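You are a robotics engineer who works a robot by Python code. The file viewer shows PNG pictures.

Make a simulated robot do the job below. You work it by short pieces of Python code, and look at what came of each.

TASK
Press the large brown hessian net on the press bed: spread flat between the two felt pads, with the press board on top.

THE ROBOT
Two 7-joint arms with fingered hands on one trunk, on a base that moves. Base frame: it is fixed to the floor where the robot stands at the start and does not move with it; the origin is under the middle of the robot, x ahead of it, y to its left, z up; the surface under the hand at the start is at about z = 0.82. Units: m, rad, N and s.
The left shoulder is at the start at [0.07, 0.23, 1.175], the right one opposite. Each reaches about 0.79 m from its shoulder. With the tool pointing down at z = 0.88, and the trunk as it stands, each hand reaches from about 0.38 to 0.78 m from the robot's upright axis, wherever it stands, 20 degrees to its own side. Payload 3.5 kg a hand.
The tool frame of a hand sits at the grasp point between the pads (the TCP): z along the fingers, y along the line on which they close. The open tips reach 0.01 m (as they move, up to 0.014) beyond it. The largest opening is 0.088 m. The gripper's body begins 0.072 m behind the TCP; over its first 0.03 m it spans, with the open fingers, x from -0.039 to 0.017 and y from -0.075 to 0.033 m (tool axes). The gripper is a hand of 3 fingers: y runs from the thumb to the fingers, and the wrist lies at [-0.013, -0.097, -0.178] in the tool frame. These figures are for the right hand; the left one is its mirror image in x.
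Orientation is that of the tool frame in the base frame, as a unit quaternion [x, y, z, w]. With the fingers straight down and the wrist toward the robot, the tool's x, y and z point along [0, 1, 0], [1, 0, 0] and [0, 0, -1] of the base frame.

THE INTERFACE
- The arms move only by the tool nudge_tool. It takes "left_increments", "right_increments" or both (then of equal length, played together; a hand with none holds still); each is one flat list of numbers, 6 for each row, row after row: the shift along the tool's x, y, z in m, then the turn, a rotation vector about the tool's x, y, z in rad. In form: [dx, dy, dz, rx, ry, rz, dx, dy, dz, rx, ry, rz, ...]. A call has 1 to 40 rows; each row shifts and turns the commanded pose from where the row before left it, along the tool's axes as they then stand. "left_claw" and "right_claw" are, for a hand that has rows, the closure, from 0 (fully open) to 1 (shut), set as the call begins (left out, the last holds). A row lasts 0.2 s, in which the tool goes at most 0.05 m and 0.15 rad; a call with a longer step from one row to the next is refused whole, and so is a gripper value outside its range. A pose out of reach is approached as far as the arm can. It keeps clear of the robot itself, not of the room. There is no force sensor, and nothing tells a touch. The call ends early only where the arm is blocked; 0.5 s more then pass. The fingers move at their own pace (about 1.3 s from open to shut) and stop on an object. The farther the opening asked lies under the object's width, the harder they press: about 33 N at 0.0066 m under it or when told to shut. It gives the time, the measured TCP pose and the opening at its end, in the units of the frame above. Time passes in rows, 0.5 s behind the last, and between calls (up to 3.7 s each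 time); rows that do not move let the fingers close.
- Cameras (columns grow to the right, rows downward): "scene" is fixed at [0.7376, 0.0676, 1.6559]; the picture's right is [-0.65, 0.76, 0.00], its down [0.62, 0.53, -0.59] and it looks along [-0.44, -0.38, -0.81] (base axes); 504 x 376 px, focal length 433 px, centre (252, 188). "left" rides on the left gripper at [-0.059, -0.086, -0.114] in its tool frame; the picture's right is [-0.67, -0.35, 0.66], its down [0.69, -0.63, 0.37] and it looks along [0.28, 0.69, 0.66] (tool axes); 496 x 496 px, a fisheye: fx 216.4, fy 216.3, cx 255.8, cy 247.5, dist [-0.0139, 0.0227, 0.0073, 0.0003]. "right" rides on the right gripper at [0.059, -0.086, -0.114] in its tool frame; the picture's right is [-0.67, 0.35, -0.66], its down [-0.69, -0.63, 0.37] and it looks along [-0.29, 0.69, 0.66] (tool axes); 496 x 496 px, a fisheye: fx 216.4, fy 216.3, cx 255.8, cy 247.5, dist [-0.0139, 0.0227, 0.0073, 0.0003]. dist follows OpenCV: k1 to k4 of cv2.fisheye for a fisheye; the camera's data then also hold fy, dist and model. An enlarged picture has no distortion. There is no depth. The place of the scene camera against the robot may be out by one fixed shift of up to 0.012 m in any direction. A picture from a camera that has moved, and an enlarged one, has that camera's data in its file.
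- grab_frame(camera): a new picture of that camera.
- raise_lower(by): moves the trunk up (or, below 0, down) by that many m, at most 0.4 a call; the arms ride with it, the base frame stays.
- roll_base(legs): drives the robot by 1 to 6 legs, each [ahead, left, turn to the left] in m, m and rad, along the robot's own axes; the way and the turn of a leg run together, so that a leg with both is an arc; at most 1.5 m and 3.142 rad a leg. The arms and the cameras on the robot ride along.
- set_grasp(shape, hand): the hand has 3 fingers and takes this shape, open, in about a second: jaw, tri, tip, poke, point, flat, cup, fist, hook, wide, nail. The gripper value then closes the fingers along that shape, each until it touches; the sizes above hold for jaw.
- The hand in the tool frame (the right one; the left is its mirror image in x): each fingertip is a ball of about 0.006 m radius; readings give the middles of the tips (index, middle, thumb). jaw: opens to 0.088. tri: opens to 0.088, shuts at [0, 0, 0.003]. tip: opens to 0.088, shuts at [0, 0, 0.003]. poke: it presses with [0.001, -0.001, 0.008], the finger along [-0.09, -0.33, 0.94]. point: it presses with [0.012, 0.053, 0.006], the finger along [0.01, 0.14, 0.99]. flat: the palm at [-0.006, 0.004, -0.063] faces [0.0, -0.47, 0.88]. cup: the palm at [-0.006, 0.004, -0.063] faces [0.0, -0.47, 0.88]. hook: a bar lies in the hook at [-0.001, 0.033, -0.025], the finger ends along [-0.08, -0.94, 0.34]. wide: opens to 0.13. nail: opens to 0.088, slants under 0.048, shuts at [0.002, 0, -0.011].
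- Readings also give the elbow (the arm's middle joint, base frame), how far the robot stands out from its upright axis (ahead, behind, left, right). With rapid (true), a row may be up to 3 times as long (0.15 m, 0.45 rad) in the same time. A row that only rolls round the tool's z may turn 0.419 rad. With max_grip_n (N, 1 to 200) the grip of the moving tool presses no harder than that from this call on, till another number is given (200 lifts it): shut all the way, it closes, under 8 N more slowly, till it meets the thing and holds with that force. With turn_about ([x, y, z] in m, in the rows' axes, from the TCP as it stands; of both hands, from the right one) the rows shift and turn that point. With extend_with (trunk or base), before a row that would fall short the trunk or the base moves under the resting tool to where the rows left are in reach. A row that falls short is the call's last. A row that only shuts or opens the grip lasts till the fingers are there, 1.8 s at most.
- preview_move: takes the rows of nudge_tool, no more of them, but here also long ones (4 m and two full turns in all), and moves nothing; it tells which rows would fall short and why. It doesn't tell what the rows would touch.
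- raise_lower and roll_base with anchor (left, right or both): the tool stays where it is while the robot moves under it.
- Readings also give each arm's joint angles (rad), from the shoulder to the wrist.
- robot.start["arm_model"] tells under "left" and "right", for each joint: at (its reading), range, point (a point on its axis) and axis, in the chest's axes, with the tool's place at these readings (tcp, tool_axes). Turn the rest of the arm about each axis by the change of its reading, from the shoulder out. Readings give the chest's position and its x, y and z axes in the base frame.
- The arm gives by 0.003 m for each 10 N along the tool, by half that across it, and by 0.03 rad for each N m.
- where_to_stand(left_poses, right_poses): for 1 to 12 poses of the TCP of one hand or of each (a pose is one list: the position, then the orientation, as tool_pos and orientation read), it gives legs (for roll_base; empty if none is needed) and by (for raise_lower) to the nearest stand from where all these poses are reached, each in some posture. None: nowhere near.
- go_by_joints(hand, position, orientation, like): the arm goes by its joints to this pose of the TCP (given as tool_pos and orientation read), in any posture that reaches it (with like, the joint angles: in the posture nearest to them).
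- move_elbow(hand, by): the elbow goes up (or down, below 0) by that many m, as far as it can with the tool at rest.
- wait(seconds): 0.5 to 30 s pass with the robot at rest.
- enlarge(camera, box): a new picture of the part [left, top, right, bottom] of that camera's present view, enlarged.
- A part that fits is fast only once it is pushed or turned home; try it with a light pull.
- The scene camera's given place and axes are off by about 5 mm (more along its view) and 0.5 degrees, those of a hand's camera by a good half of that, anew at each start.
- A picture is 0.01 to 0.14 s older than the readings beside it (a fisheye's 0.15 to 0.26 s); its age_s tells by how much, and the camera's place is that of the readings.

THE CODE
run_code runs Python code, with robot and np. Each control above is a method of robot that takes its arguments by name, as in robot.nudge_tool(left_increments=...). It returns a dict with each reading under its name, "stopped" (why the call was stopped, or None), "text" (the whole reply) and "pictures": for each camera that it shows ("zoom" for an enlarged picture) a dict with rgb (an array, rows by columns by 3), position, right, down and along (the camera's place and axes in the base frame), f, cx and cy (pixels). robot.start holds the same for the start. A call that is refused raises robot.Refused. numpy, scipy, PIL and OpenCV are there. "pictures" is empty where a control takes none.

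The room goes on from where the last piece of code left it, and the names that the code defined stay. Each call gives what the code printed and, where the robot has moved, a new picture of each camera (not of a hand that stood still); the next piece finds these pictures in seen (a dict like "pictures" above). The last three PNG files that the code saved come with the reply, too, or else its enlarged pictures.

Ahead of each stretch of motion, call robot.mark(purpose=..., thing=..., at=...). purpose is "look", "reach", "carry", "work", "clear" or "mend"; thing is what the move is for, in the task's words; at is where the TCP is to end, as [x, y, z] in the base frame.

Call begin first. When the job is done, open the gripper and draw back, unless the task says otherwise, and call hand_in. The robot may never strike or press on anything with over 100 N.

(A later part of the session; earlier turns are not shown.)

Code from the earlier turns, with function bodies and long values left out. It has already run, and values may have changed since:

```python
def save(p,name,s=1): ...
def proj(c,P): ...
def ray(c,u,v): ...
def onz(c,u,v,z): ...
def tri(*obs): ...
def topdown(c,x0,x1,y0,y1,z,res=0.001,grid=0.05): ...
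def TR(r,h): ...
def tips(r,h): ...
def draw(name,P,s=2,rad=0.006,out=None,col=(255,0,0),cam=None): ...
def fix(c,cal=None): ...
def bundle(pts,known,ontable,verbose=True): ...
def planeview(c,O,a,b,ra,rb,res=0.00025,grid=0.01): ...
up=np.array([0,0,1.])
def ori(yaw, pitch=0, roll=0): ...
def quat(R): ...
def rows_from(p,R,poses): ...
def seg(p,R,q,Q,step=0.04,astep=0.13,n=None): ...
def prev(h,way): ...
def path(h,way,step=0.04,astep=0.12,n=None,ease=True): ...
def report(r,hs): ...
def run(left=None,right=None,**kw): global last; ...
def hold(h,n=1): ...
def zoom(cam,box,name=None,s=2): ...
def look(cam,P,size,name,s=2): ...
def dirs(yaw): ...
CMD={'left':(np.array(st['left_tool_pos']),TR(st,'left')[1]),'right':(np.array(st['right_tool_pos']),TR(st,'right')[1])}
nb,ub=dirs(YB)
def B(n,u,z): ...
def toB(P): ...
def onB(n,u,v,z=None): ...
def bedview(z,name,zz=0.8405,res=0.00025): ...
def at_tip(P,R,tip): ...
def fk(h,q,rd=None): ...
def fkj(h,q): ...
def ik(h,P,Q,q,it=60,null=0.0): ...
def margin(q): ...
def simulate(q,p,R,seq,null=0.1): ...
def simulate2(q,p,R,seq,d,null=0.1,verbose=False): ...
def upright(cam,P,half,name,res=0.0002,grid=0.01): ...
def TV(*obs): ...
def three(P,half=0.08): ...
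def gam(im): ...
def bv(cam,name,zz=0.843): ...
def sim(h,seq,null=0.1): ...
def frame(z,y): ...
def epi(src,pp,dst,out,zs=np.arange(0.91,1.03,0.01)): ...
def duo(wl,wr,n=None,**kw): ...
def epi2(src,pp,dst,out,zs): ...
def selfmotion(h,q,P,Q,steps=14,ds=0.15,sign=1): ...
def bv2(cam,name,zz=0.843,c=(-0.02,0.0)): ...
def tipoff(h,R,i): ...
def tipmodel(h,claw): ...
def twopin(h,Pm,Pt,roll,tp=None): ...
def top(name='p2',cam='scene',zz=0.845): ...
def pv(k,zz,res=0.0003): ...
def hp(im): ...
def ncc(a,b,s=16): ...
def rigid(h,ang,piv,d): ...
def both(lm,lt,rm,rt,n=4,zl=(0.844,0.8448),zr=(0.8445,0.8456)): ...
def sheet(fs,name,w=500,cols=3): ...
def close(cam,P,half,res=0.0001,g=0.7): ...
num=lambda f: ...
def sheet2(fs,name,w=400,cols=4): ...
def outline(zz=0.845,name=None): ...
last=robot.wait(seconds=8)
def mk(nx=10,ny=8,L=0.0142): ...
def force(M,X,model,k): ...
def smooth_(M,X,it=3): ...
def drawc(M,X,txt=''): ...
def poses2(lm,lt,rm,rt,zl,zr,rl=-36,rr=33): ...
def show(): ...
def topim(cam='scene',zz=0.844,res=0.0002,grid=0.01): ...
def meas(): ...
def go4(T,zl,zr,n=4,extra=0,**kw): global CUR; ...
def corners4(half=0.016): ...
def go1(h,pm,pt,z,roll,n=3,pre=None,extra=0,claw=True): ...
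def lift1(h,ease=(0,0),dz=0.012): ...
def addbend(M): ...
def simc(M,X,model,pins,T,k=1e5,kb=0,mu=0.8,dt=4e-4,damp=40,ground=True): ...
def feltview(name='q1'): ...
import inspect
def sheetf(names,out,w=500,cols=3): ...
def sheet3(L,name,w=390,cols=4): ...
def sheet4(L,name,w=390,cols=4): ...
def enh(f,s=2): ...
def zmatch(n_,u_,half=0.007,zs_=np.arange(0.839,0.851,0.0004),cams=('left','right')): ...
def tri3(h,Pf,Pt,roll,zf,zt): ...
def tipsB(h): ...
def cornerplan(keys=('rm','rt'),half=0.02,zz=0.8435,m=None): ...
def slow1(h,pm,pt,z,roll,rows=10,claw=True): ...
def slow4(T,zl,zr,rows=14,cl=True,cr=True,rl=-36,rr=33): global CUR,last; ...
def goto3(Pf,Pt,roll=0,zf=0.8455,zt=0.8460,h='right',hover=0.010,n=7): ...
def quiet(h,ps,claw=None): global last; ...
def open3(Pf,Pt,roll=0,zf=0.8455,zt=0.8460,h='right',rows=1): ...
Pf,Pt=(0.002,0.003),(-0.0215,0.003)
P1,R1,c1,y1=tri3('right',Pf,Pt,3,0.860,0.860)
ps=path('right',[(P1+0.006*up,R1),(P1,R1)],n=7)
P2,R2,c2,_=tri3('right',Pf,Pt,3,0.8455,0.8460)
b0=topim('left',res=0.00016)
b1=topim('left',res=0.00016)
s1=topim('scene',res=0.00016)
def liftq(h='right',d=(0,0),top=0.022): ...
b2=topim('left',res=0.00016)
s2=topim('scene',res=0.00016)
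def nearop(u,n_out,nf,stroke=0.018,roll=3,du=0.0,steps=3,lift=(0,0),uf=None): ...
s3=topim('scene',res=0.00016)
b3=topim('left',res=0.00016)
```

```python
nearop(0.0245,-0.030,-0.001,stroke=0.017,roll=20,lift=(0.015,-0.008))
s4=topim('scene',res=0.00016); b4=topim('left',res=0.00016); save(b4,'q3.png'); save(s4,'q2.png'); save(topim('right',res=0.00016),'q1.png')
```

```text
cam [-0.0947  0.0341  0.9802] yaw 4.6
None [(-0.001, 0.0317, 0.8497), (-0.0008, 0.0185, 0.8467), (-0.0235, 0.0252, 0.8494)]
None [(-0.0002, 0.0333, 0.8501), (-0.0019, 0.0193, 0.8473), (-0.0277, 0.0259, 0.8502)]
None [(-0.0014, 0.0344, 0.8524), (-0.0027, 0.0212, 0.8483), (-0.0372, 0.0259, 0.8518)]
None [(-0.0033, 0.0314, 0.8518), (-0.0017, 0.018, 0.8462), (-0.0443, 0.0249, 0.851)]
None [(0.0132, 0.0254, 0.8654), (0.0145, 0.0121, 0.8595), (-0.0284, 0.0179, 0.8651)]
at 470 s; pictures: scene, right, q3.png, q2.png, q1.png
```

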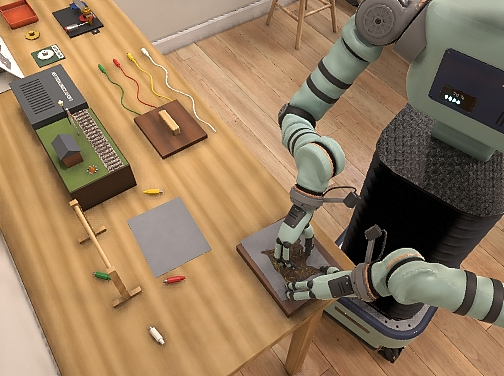

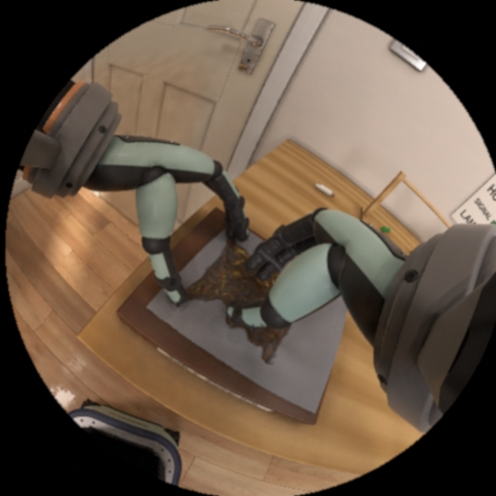

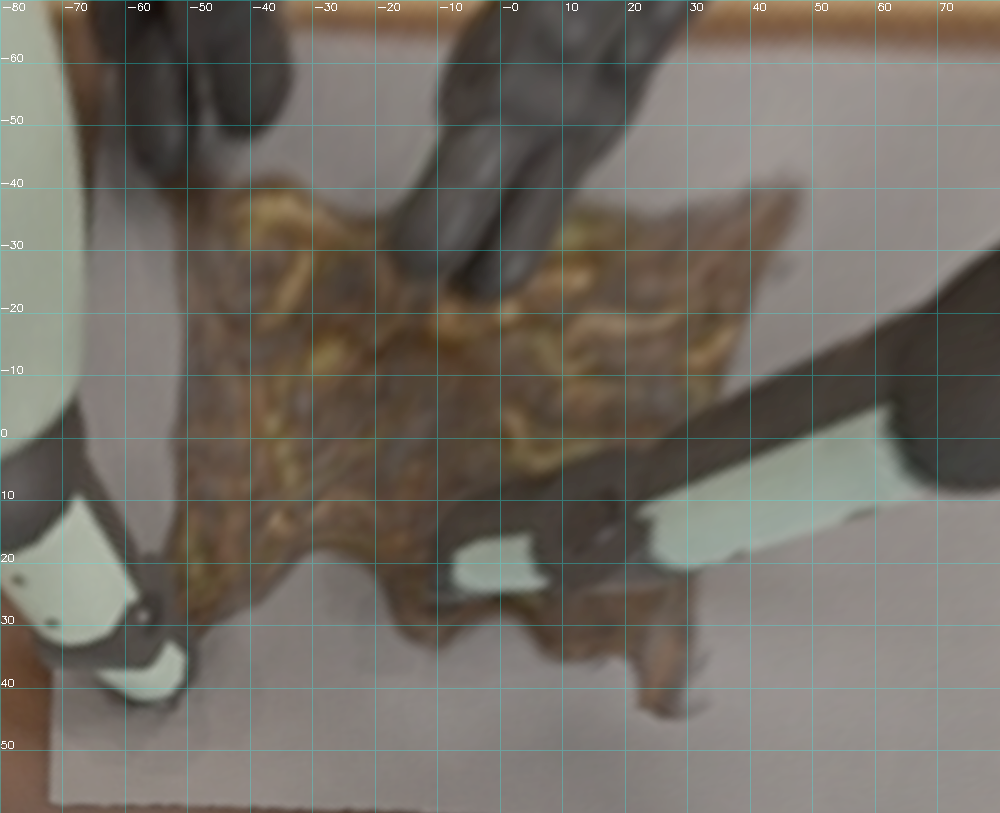

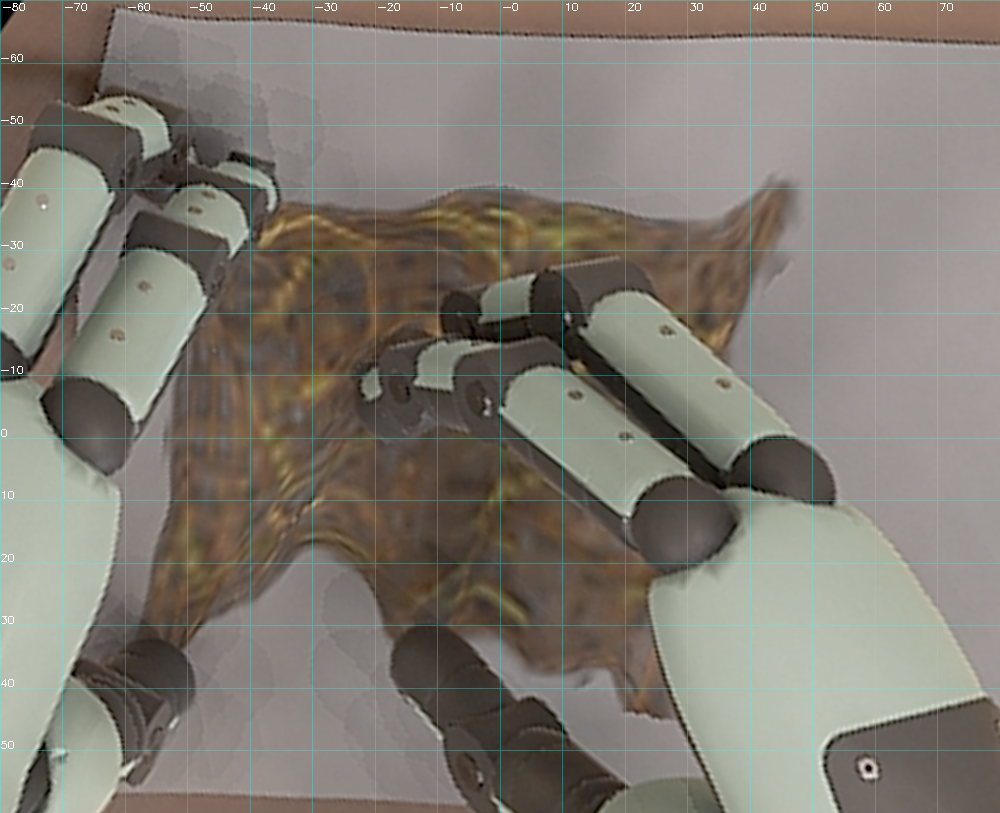

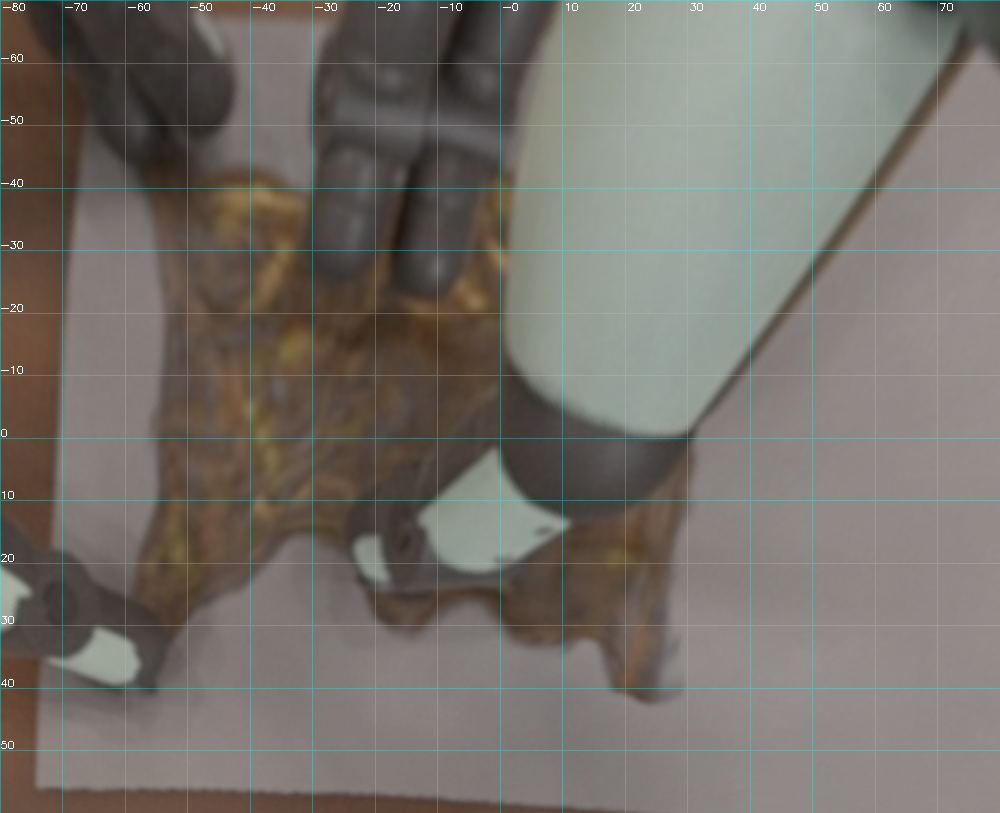

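```python
pm,pt=(0.0375,-0.0420),(-0.0390,-0.0262)
robot.mark(purpose='mend',thing='large brown hessian net',at=[float(v) for v in B(0.0,-0.034,0.858)])
P1,R1,c1,_=twopin('right',(*pm,0.857),(*pt,0.858),33)
go1('right',pm,pt,(0.857,0.858),33,n=7,pre=[(P1+0.010*up,R1)],extra=2)
cornerplan(zz=0.8445); save(topim('scene',res=0.00016),'q2.png')
```

```text
t 472.2 stopped None chest [-0.0955, -0.0002, 1.1487]
right pos [ 0.3628 -0.1661  0.8576] err [-0.0001 -0.0001 -0.0044] rot err [-0.0074  0.0014  0.0003] w 0.0626
  tips tool [[0.0053, 0.0379, 0.0035], [-0.0086, 0.0376, 0.0033], [-0.0007, -0.039, 0.0033]] 
  tips [[0.4003, -0.174, 0.8601], [0.3962, -0.185, 0.8528], [0.3272, -0.1509, 0.8518]] 
  q [0.234, 0.504, -0.286, 2.218, 0.656, -1.487, 1.606] elbow [0.008, -0.3757, 0.8751]
claw 0.262 {'rm': array([ 0.0363, -0.0415,  0.8528]), 'rt': array([-0.0391, -0.0262,  0.8518])}
at 473 s; pictures: scene, right, q1.png, q2.png
```

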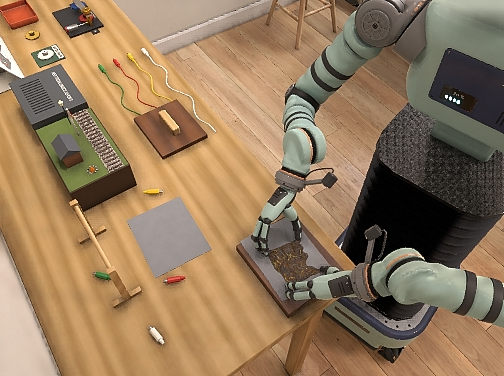

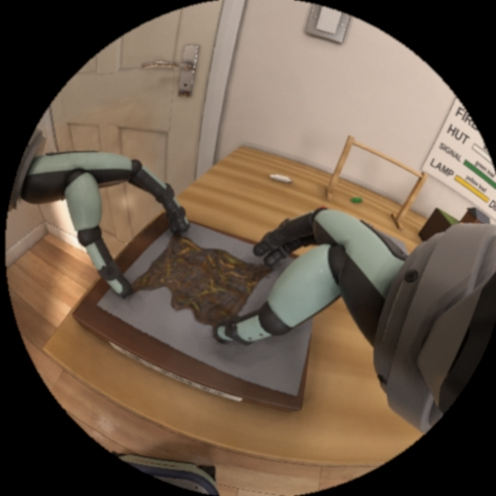

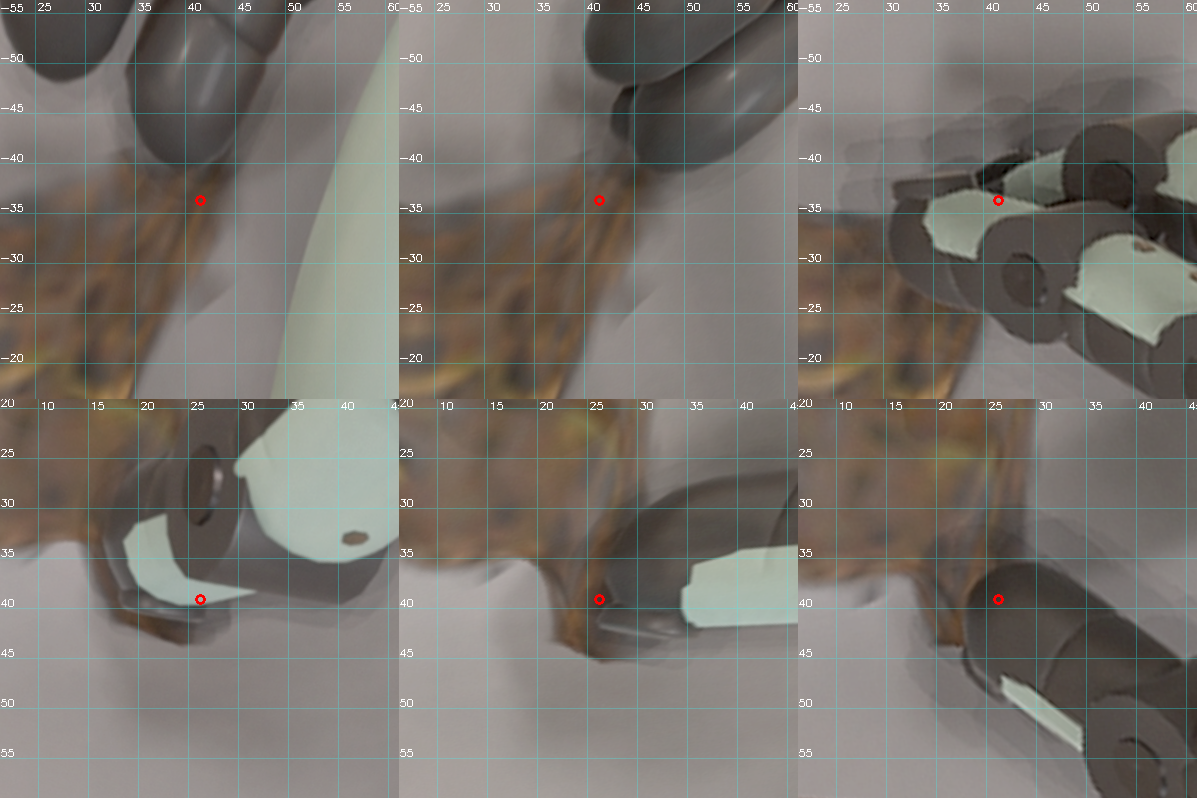

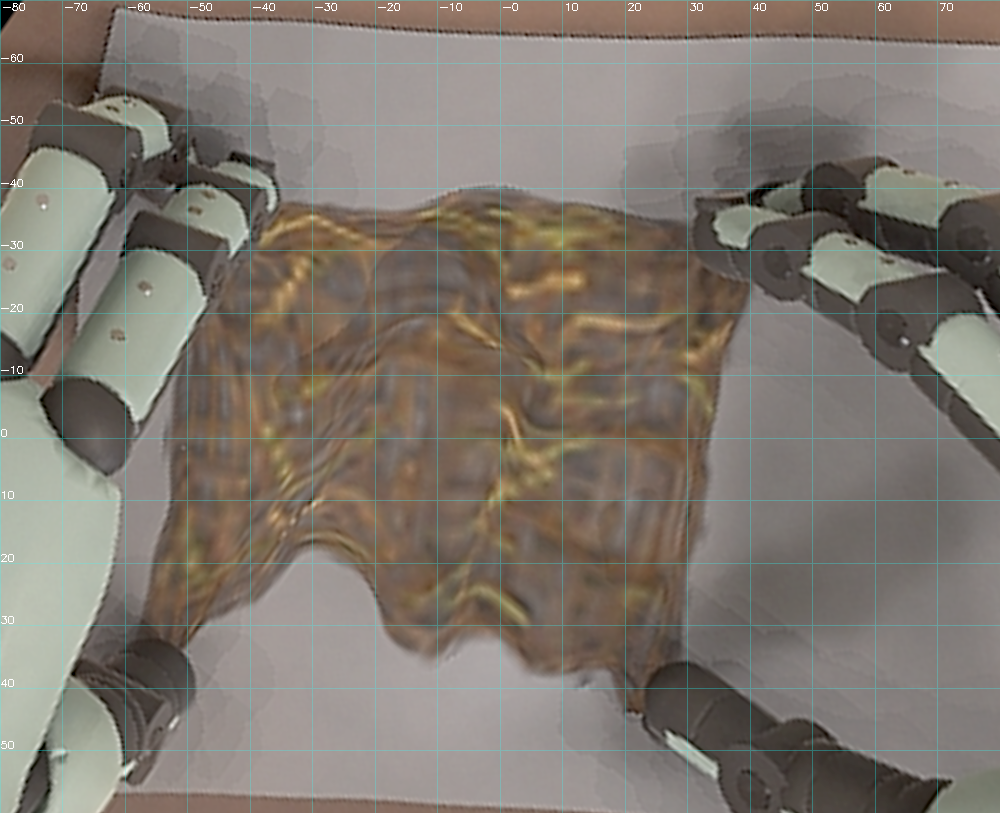

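```python
ZRl=(0.8455,0.8472)
pm,pt=(0.0378,-0.0418),(-0.0385,-0.0250)
robot.mark(purpose='work',thing='large brown hessian net',at=[float(v) for v in B(0.0,-0.052,0.849)])
go1('right',pm,pt,ZRl,33,n=4,extra=1,claw=False)
slow1('right',(0.0395,-0.0470),(-0.0385,-0.0410),ZRl,33,rows=20,claw=False)
slow1('right',(0.0425,-0.0520),(-0.0400,-0.0520),ZRl,33,rows=20)
corners4(); save(topim('scene',res=0.00016),'q2.png'); print(meas())
```

```text
t 474.9 stopped None chest [-0.097, 0.0, 1.15]
right pos [ 0.3625 -0.1647  0.853 ] err [-0.0011  0.0007  0.0022] rot err [-0.0043 -0.0032  0.0014] w 0.0679
  tips tool [[0.0053, 0.0379, 0.0035], [-0.0079, 0.0391, 0.0028], [0.0029, -0.0386, 0.0037]] 
  tips [[0.3999, -0.173, 0.8553], [0.3971, -0.1843, 0.8488], [0.3286, -0.1462, 0.8491]] 
  q [0.23, 0.49, -0.293, 2.199, 0.637, -1.478, 1.611] elbow [0.004, -0.3688, 0.8749]
claw 0.262 {'rm': array([ 0.037 , -0.0405,  0.8488]), 'rt': array([-0.039 , -0.0212,  0.8491])}
t 479 None claw 0.261 [ 0.0372 -0.0402  0.8482] [-0.0369 -0.0304  0.8478]
t 484 None claw 0.211 [ 0.0441 -0.046   0.8482] [-0.0405 -0.0448  0.8474]
{'lm': array([0.0453, 0.0557, 0.8483]), 'lt': array([-0.037 ,  0.0569,  0.848 ]), 'rm': array([ 0.0441, -0.046 ,  0.8482]), 'rt': array([-0.0405, -0.0448,  0.8474])}
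at 484 s; pictures: scene, right, q1.png, q2.png
```

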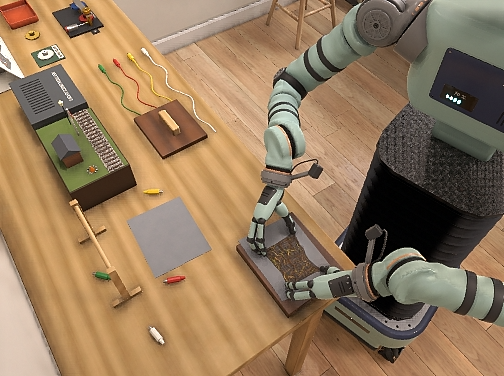

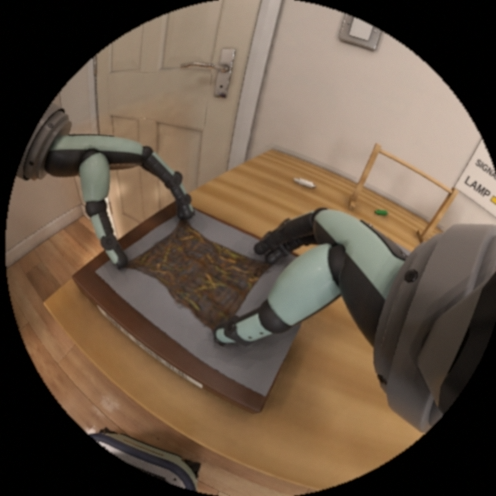

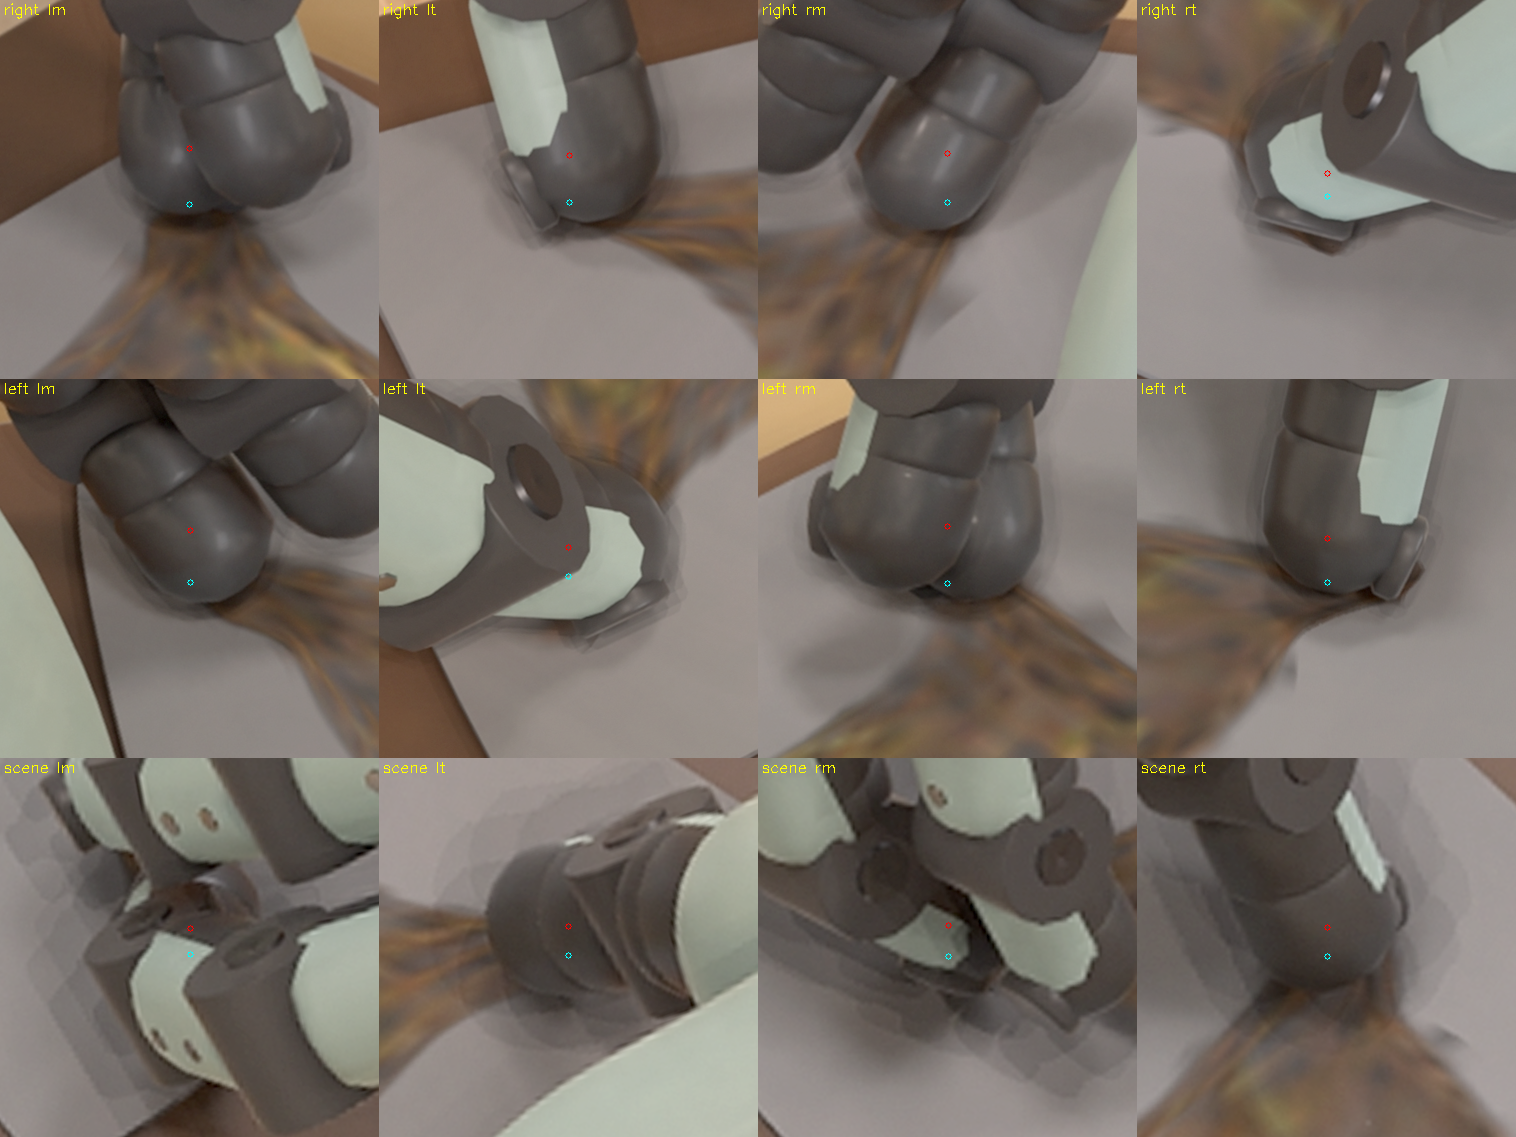

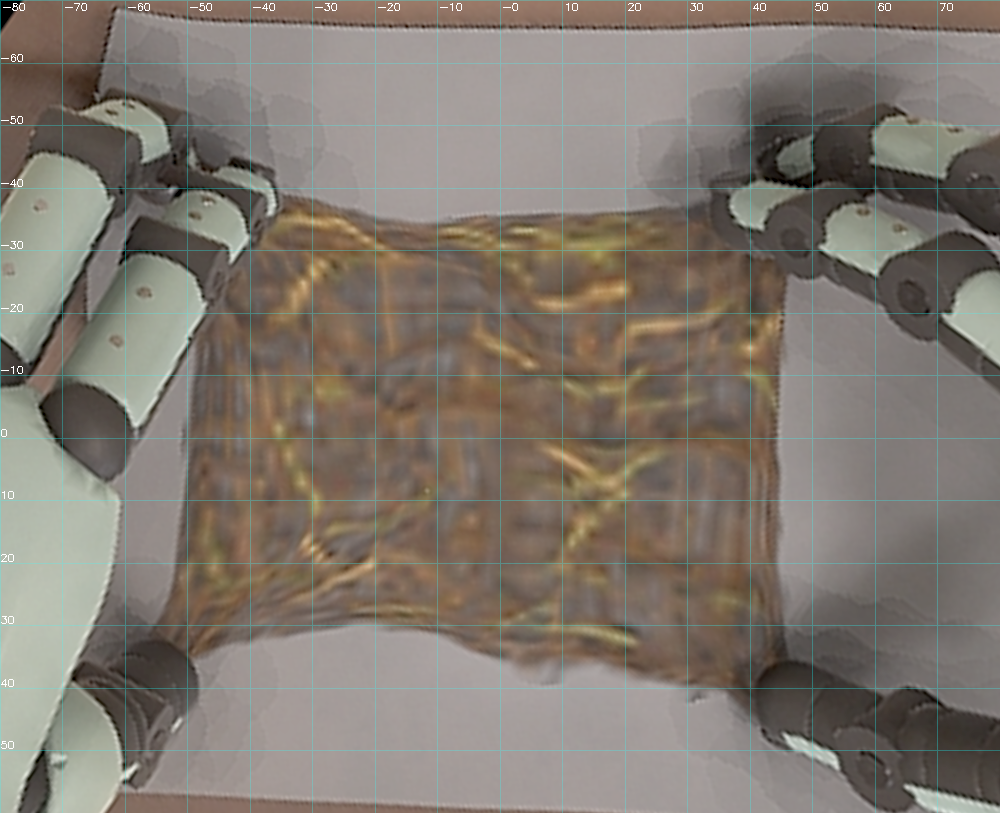

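```python
am,at_=(0.019,0.001),(-0.019,0.001)
for roll in (-36,-42,-48):
    PL,RL,cL,yl=twopin('left',(*am,0.844),(*at_,0.845),roll)
    p,R_=CMD['left']; e=-0.004*ub
    pre=[(p+0.5*e,R_),(p+e+0.001*up,R_),(p+e+0.003*up,R_),(p+e+0.007*up,R_),(p+e+0.014*up,R_)]
    CMD['left']=pre[-1]; ps=path('left',[(PL+0.018*up,RL),(PL+0.008*up,RL),(PL,RL)],n=9); CMD['left']=(p,R_)
    t=robot.preview_move(left_increments=rows_from(*CMD['left'],pre+ps))['text']; print(roll,cL,yl,t.split('\n')[0],toB(PL+RL@np.array([-0.059,-0.086,-0.114])))
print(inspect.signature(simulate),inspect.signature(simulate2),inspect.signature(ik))
```

```text
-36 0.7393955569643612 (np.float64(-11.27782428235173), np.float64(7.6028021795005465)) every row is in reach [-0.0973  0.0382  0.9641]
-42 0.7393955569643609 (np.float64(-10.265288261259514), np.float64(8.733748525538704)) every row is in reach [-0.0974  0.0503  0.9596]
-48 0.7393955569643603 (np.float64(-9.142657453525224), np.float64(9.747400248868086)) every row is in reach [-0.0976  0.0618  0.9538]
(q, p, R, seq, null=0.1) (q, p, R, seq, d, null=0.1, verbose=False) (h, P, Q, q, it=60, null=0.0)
at 484 s; pictures: scene
```

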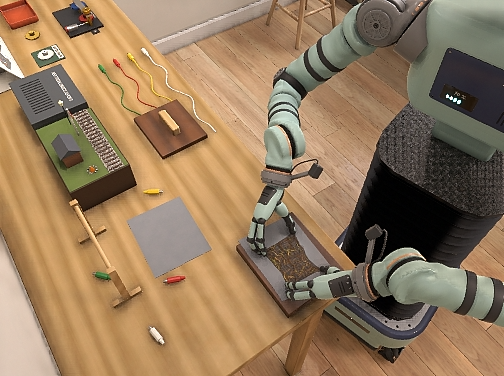

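```python
def easelift(el=0.004,er=0.007,top=0.015):
    global last
    p,R_=CMD['left']; q,Q=CMD['right']; e=-el*ub; f=er*ub
    prof=[(0.35,0),(0.7,0),(1,0.0005),(1,0.002),(1,0.004),(1,0.008),(1,top)]
    pl=[(p+a*e+z*up,R_) for a,z in prof]; pr=[(q+a*f+z*up,Q) for a,z in prof]
    last=robot.nudge_tool(left_increments=rows_from(*CMD['left'],pl),right_increments=rows_from(*CMD['right'],pr)); CMD['left']=pl[-1]; CMD['right']=pr[-1]; print(last['stopped'],meas())
robot.mark(purpose='mend',thing='large brown hessian net',at=[float(v) for v in B(0,-0.042,0.858)])
easelift()
T=dict(lm=(0.019,0.003),lt=(-0.019,0.003),rm=(0.013,-0.0415),rt=(-0.015,-0.0415))
slow4(T,(0.858,0.859),(0.857,0.858),rows=8,rl=-42)
save(topim('scene',res=0.00016),'q2.png'); save(topim('right',res=0.00016),'q3.png'); cornerplan(zz=0.8445)
```

```text
None {'lm': array([0.0438, 0.0549, 0.8573]), 'lt': array([-0.0383,  0.0573,  0.8569]), 'rm': array([ 0.0429, -0.041 ,  0.8569]), 'rt': array([-0.04  , -0.0408,  0.8588])}
None claws 0.739 0.862 {'lm': array([0.0194, 0.0021, 0.8566]), 'lt': array([-0.0181,  0.0014,  0.8575]), 'rm': array([ 0.0116, -0.039 ,  0.8533]), 'rt': array([-0.0136, -0.0394,  0.8551])}
far 0.0418 near 0.0411 left 0.0375 right 0.0252 diag 0.053 0.0501
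at 489 s; pictures: scene, right, left, q2.png, q3.png, q1.png
```

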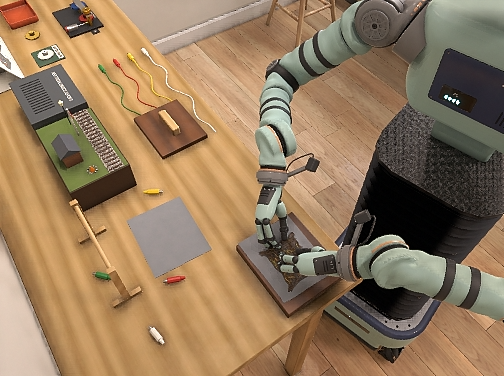

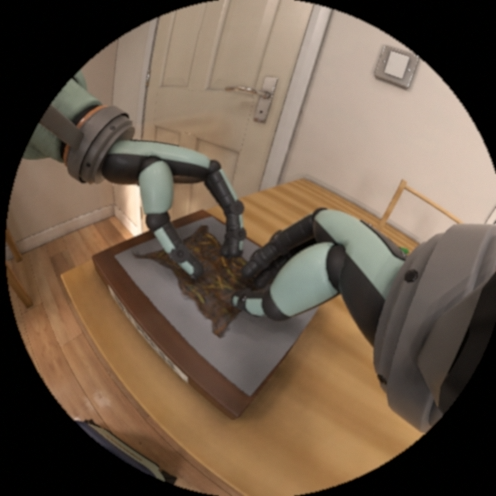

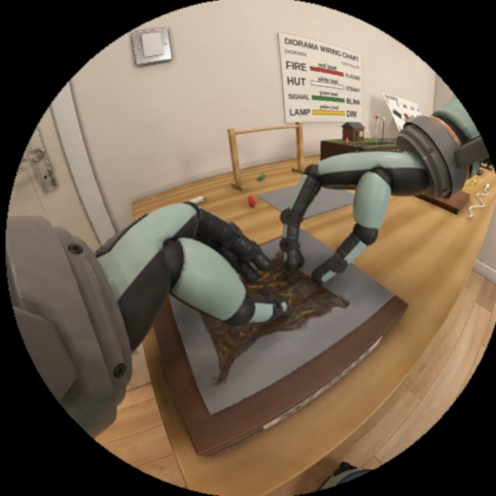

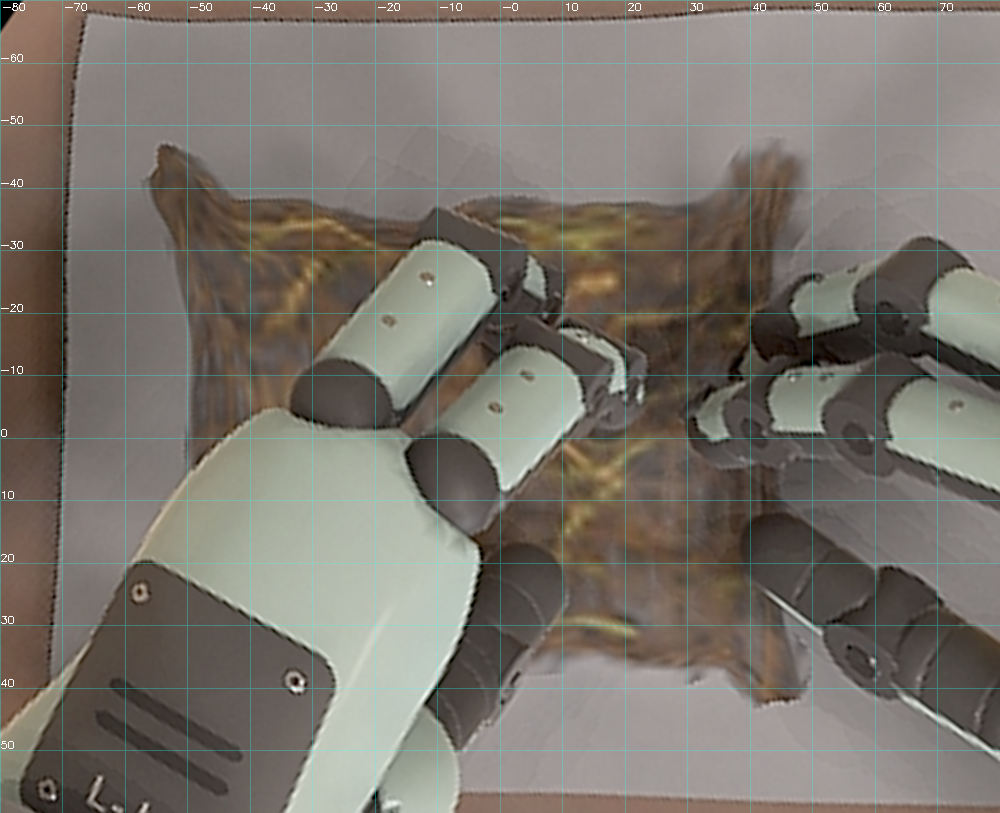

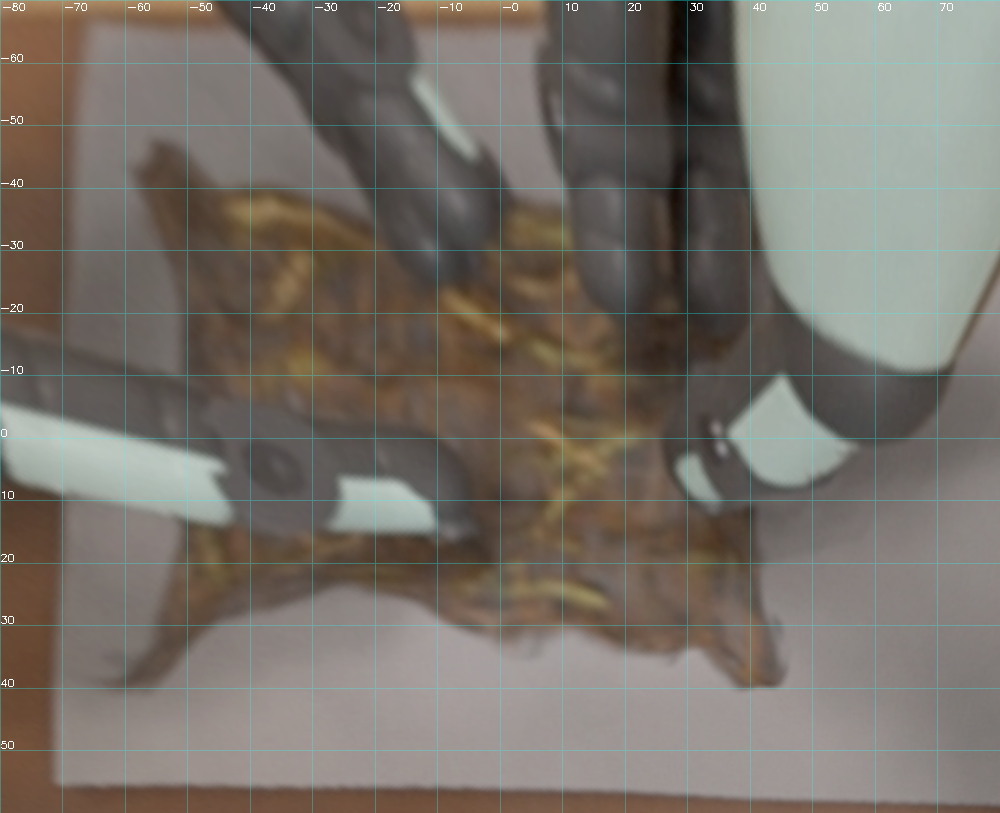

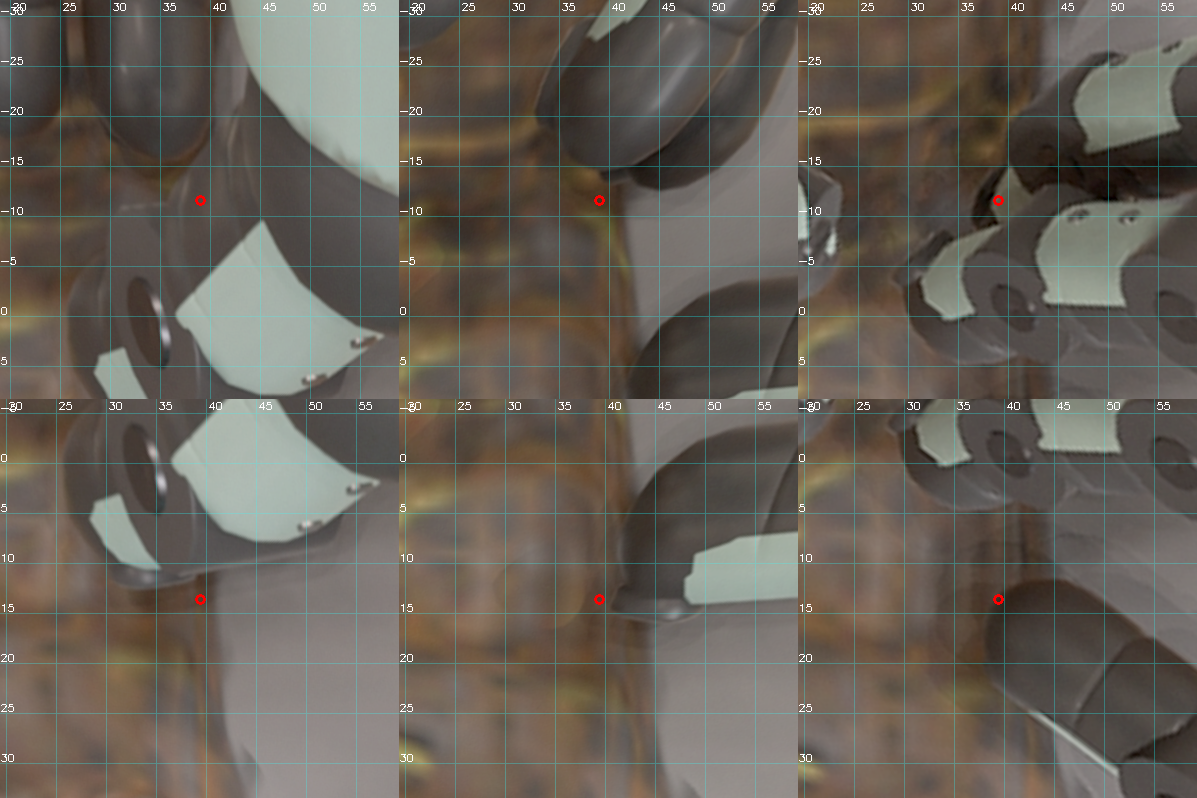

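```python
robot.mark(purpose='work',thing='large brown hessian net',at=[float(v) for v in B(0,-0.058,0.849)])
ZA=(0.8435,0.8445); ZRl=(0.8453,0.8468)
T=dict(lm=(0.019,0.003),lt=(-0.019,0.003),rm=(0.013,-0.0435),rt=(-0.015,-0.0445))
slow4(T,(0.851,0.852),(0.852,0.853),rows=2,rl=-42,cl=False,cr=False)
slow4(T,ZA,ZRl,rows=3,rl=-42,cl=False,cr=False)
c0=topim('scene',res=0.00016); l0=topim('left',res=0.00016)
slow1('right',(0.013,-0.0585),(-0.015,-0.0595),ZRl,33,rows=24,claw=False); print(meas())
c1_=topim('scene',res=0.00016); l1=topim('left',res=0.00016)
save(np.hstack([c0[:,300:],c1_[:,300:]]),'q2.png'); save(np.hstack([l0[:,300:],l1[:,300:]]),'q3.png'); upright('left',B(0,-0.045,0.846),0.035,'q1',res=0.0001)
```

```text
None claws 0.739 0.862 {'lm': array([0.0174, 0.0026, 0.8491]), 'lt': array([-0.02  ,  0.0018,  0.85  ]), 'rm': array([ 0.0124, -0.0416,  0.8501]), 'rt': array([-0.0128, -0.0429,  0.8521])}
far 0.0444 near 0.0452 left 0.0375 right 0.0252 diag 0.0546 0.0541
None claws 0.739 0.861 {'lm': array([0.0166, 0.0024, 0.8484]), 'lt': array([-0.0197,  0.0016,  0.8493]), 'rm': array([ 0.0111, -0.039 ,  0.8482]), 'rt': array([-0.0143, -0.0408,  0.8492])}
far 0.0418 near 0.0427 left 0.0364 right 0.0255 diag 0.0531 0.051
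t 496 None claw 0.861 [ 0.0128 -0.0497  0.8476] [-0.0148 -0.0534  0.8486]
{'lm': array([0.0152, 0.0024, 0.849 ]), 'lt': array([-0.0215,  0.0034,  0.8494]), 'rm': array([ 0.0128, -0.0497,  0.8476]), 'rt': array([-0.0148, -0.0534,  0.8486])}
at 496 s; pictures: scene, right, left, q2.png, q3.png, q1.png
```

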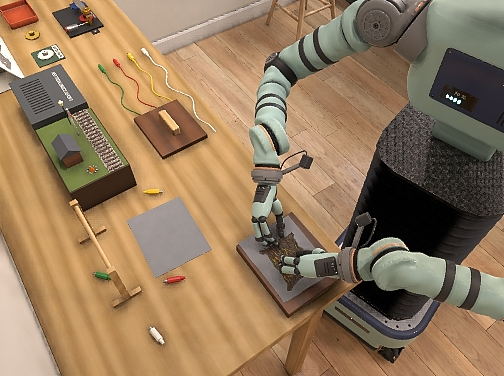

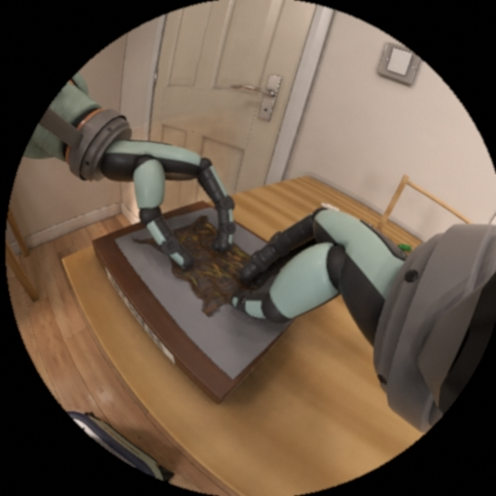

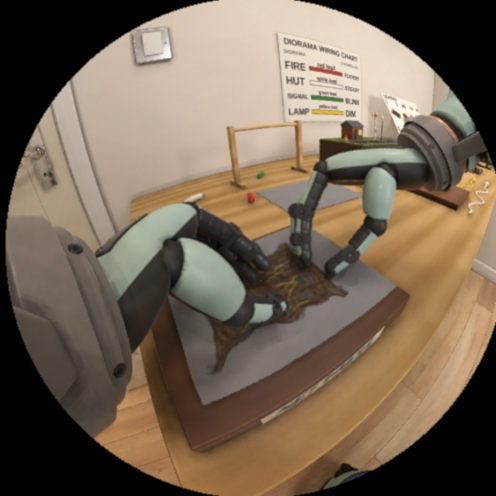

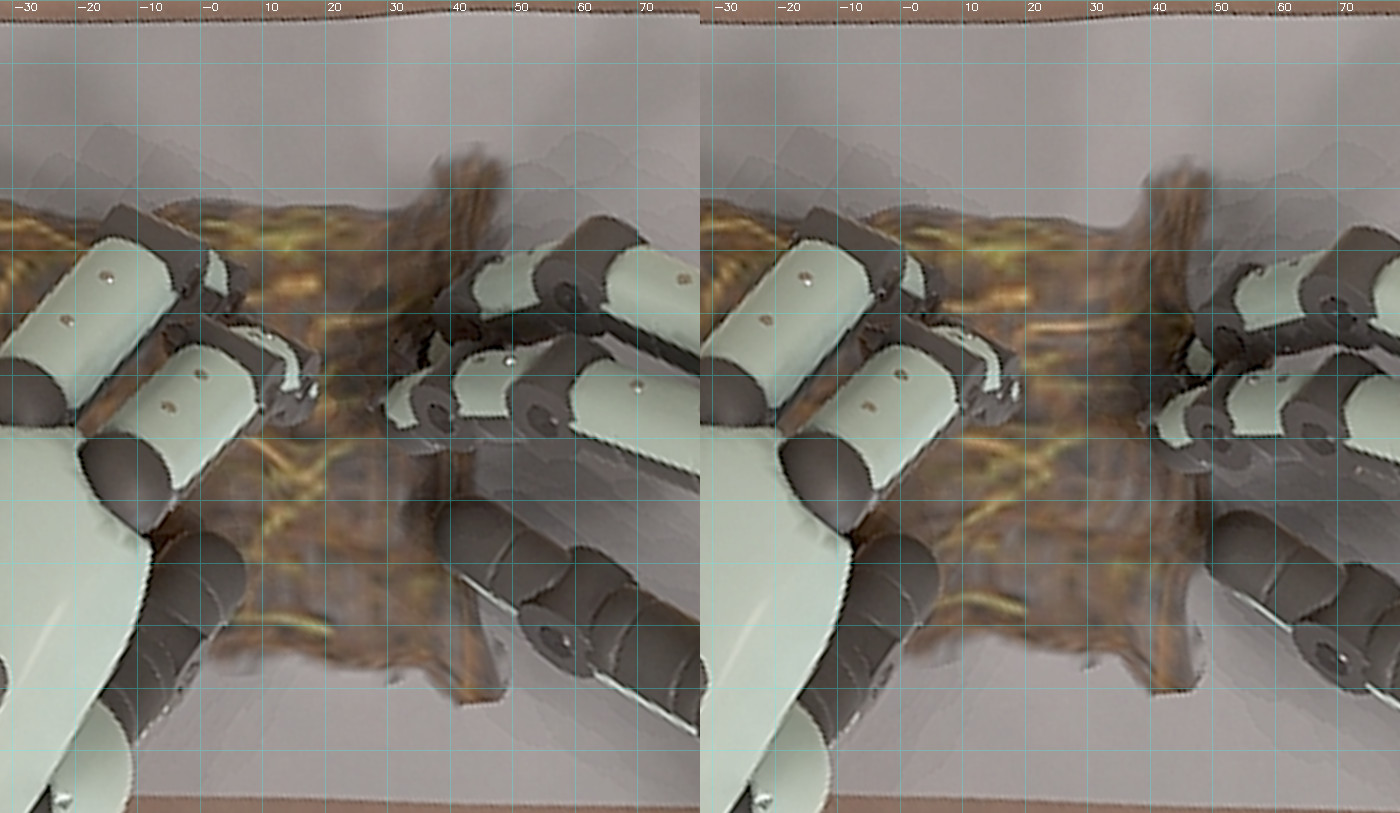

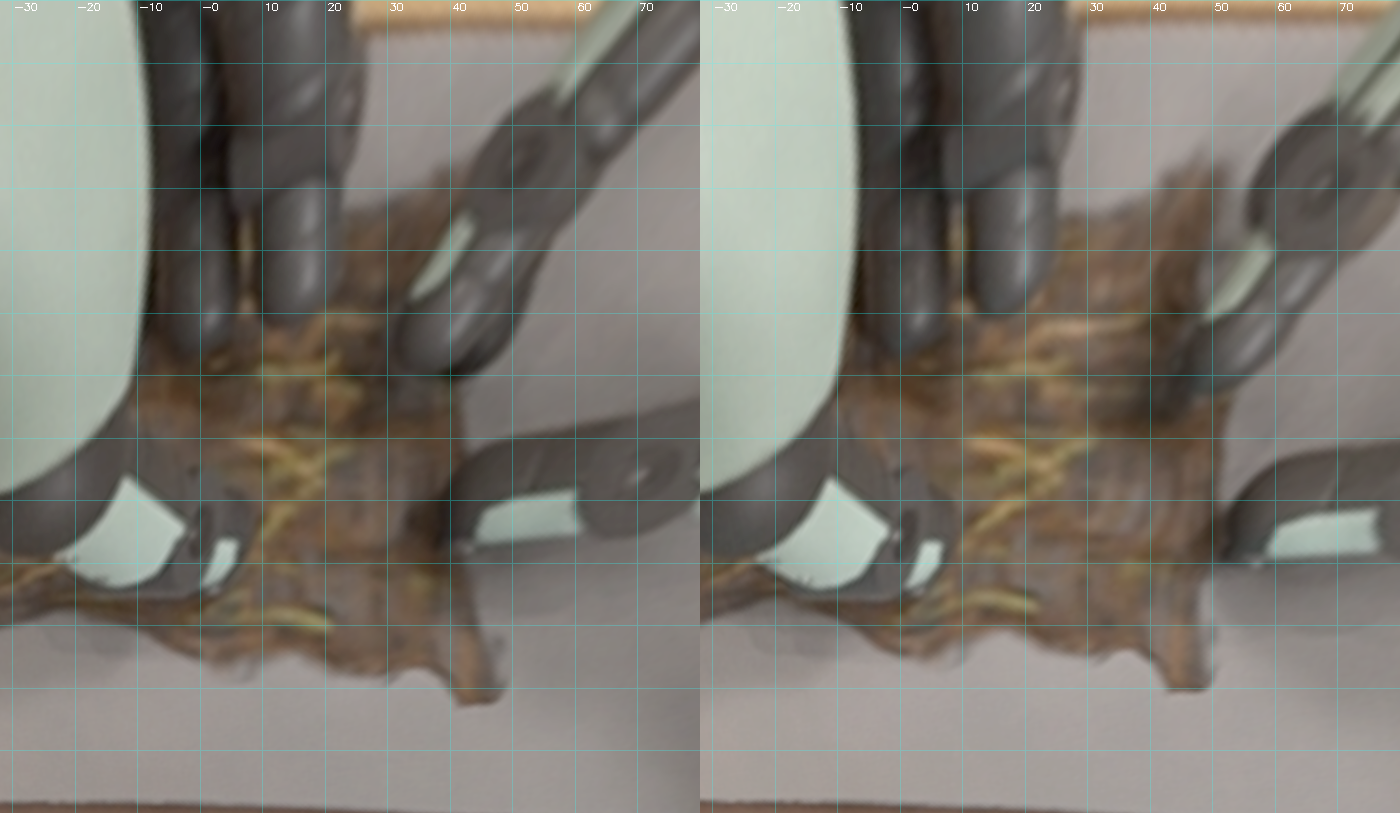

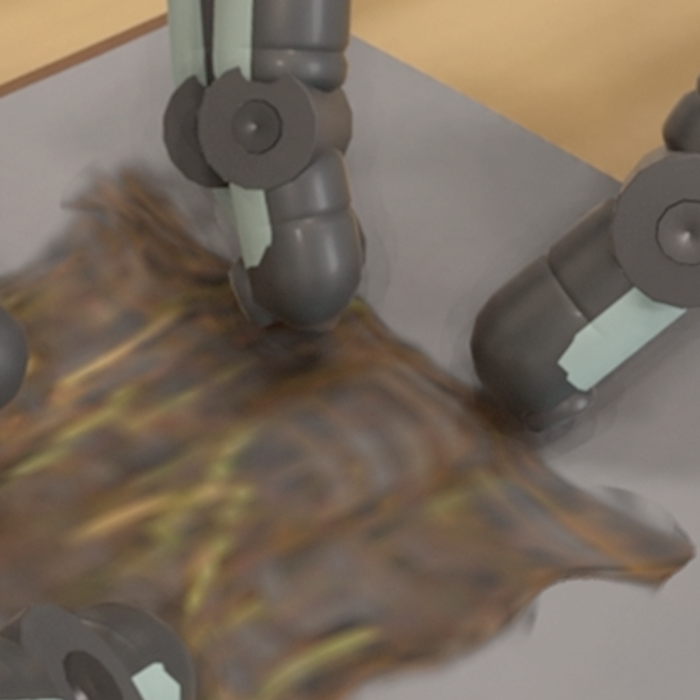

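```python
slow1('right',(0.013,-0.0640),(-0.015,-0.0630),(0.8455,0.8495),33,rows=14,claw=False); print(meas())
c2_=topim('scene',res=0.00016); l2=topim('left',res=0.00016)
save(np.hstack([c1_[:,300:],c2_[:,300:]]),'q2.png'); save(np.hstack([l1[:,300:],l2[:,300:]]),'q3.png'); upright('left',B(0,-0.048,0.846),0.035,'q1',res=0.0001)
```

```text
t 499 None claw 0.858 [ 0.0132 -0.0565  0.8482] [-0.0155 -0.0575  0.8519]
{'lm': array([0.0155, 0.0028, 0.8488]), 'lt': array([-0.0212,  0.0039,  0.8492]), 'rm': array([ 0.0132, -0.0565,  0.8482]), 'rt': array([-0.0155, -0.0575,  0.8519])}
at 499 s; pictures: scene, right, q2.png, q3.png, q1.png
```

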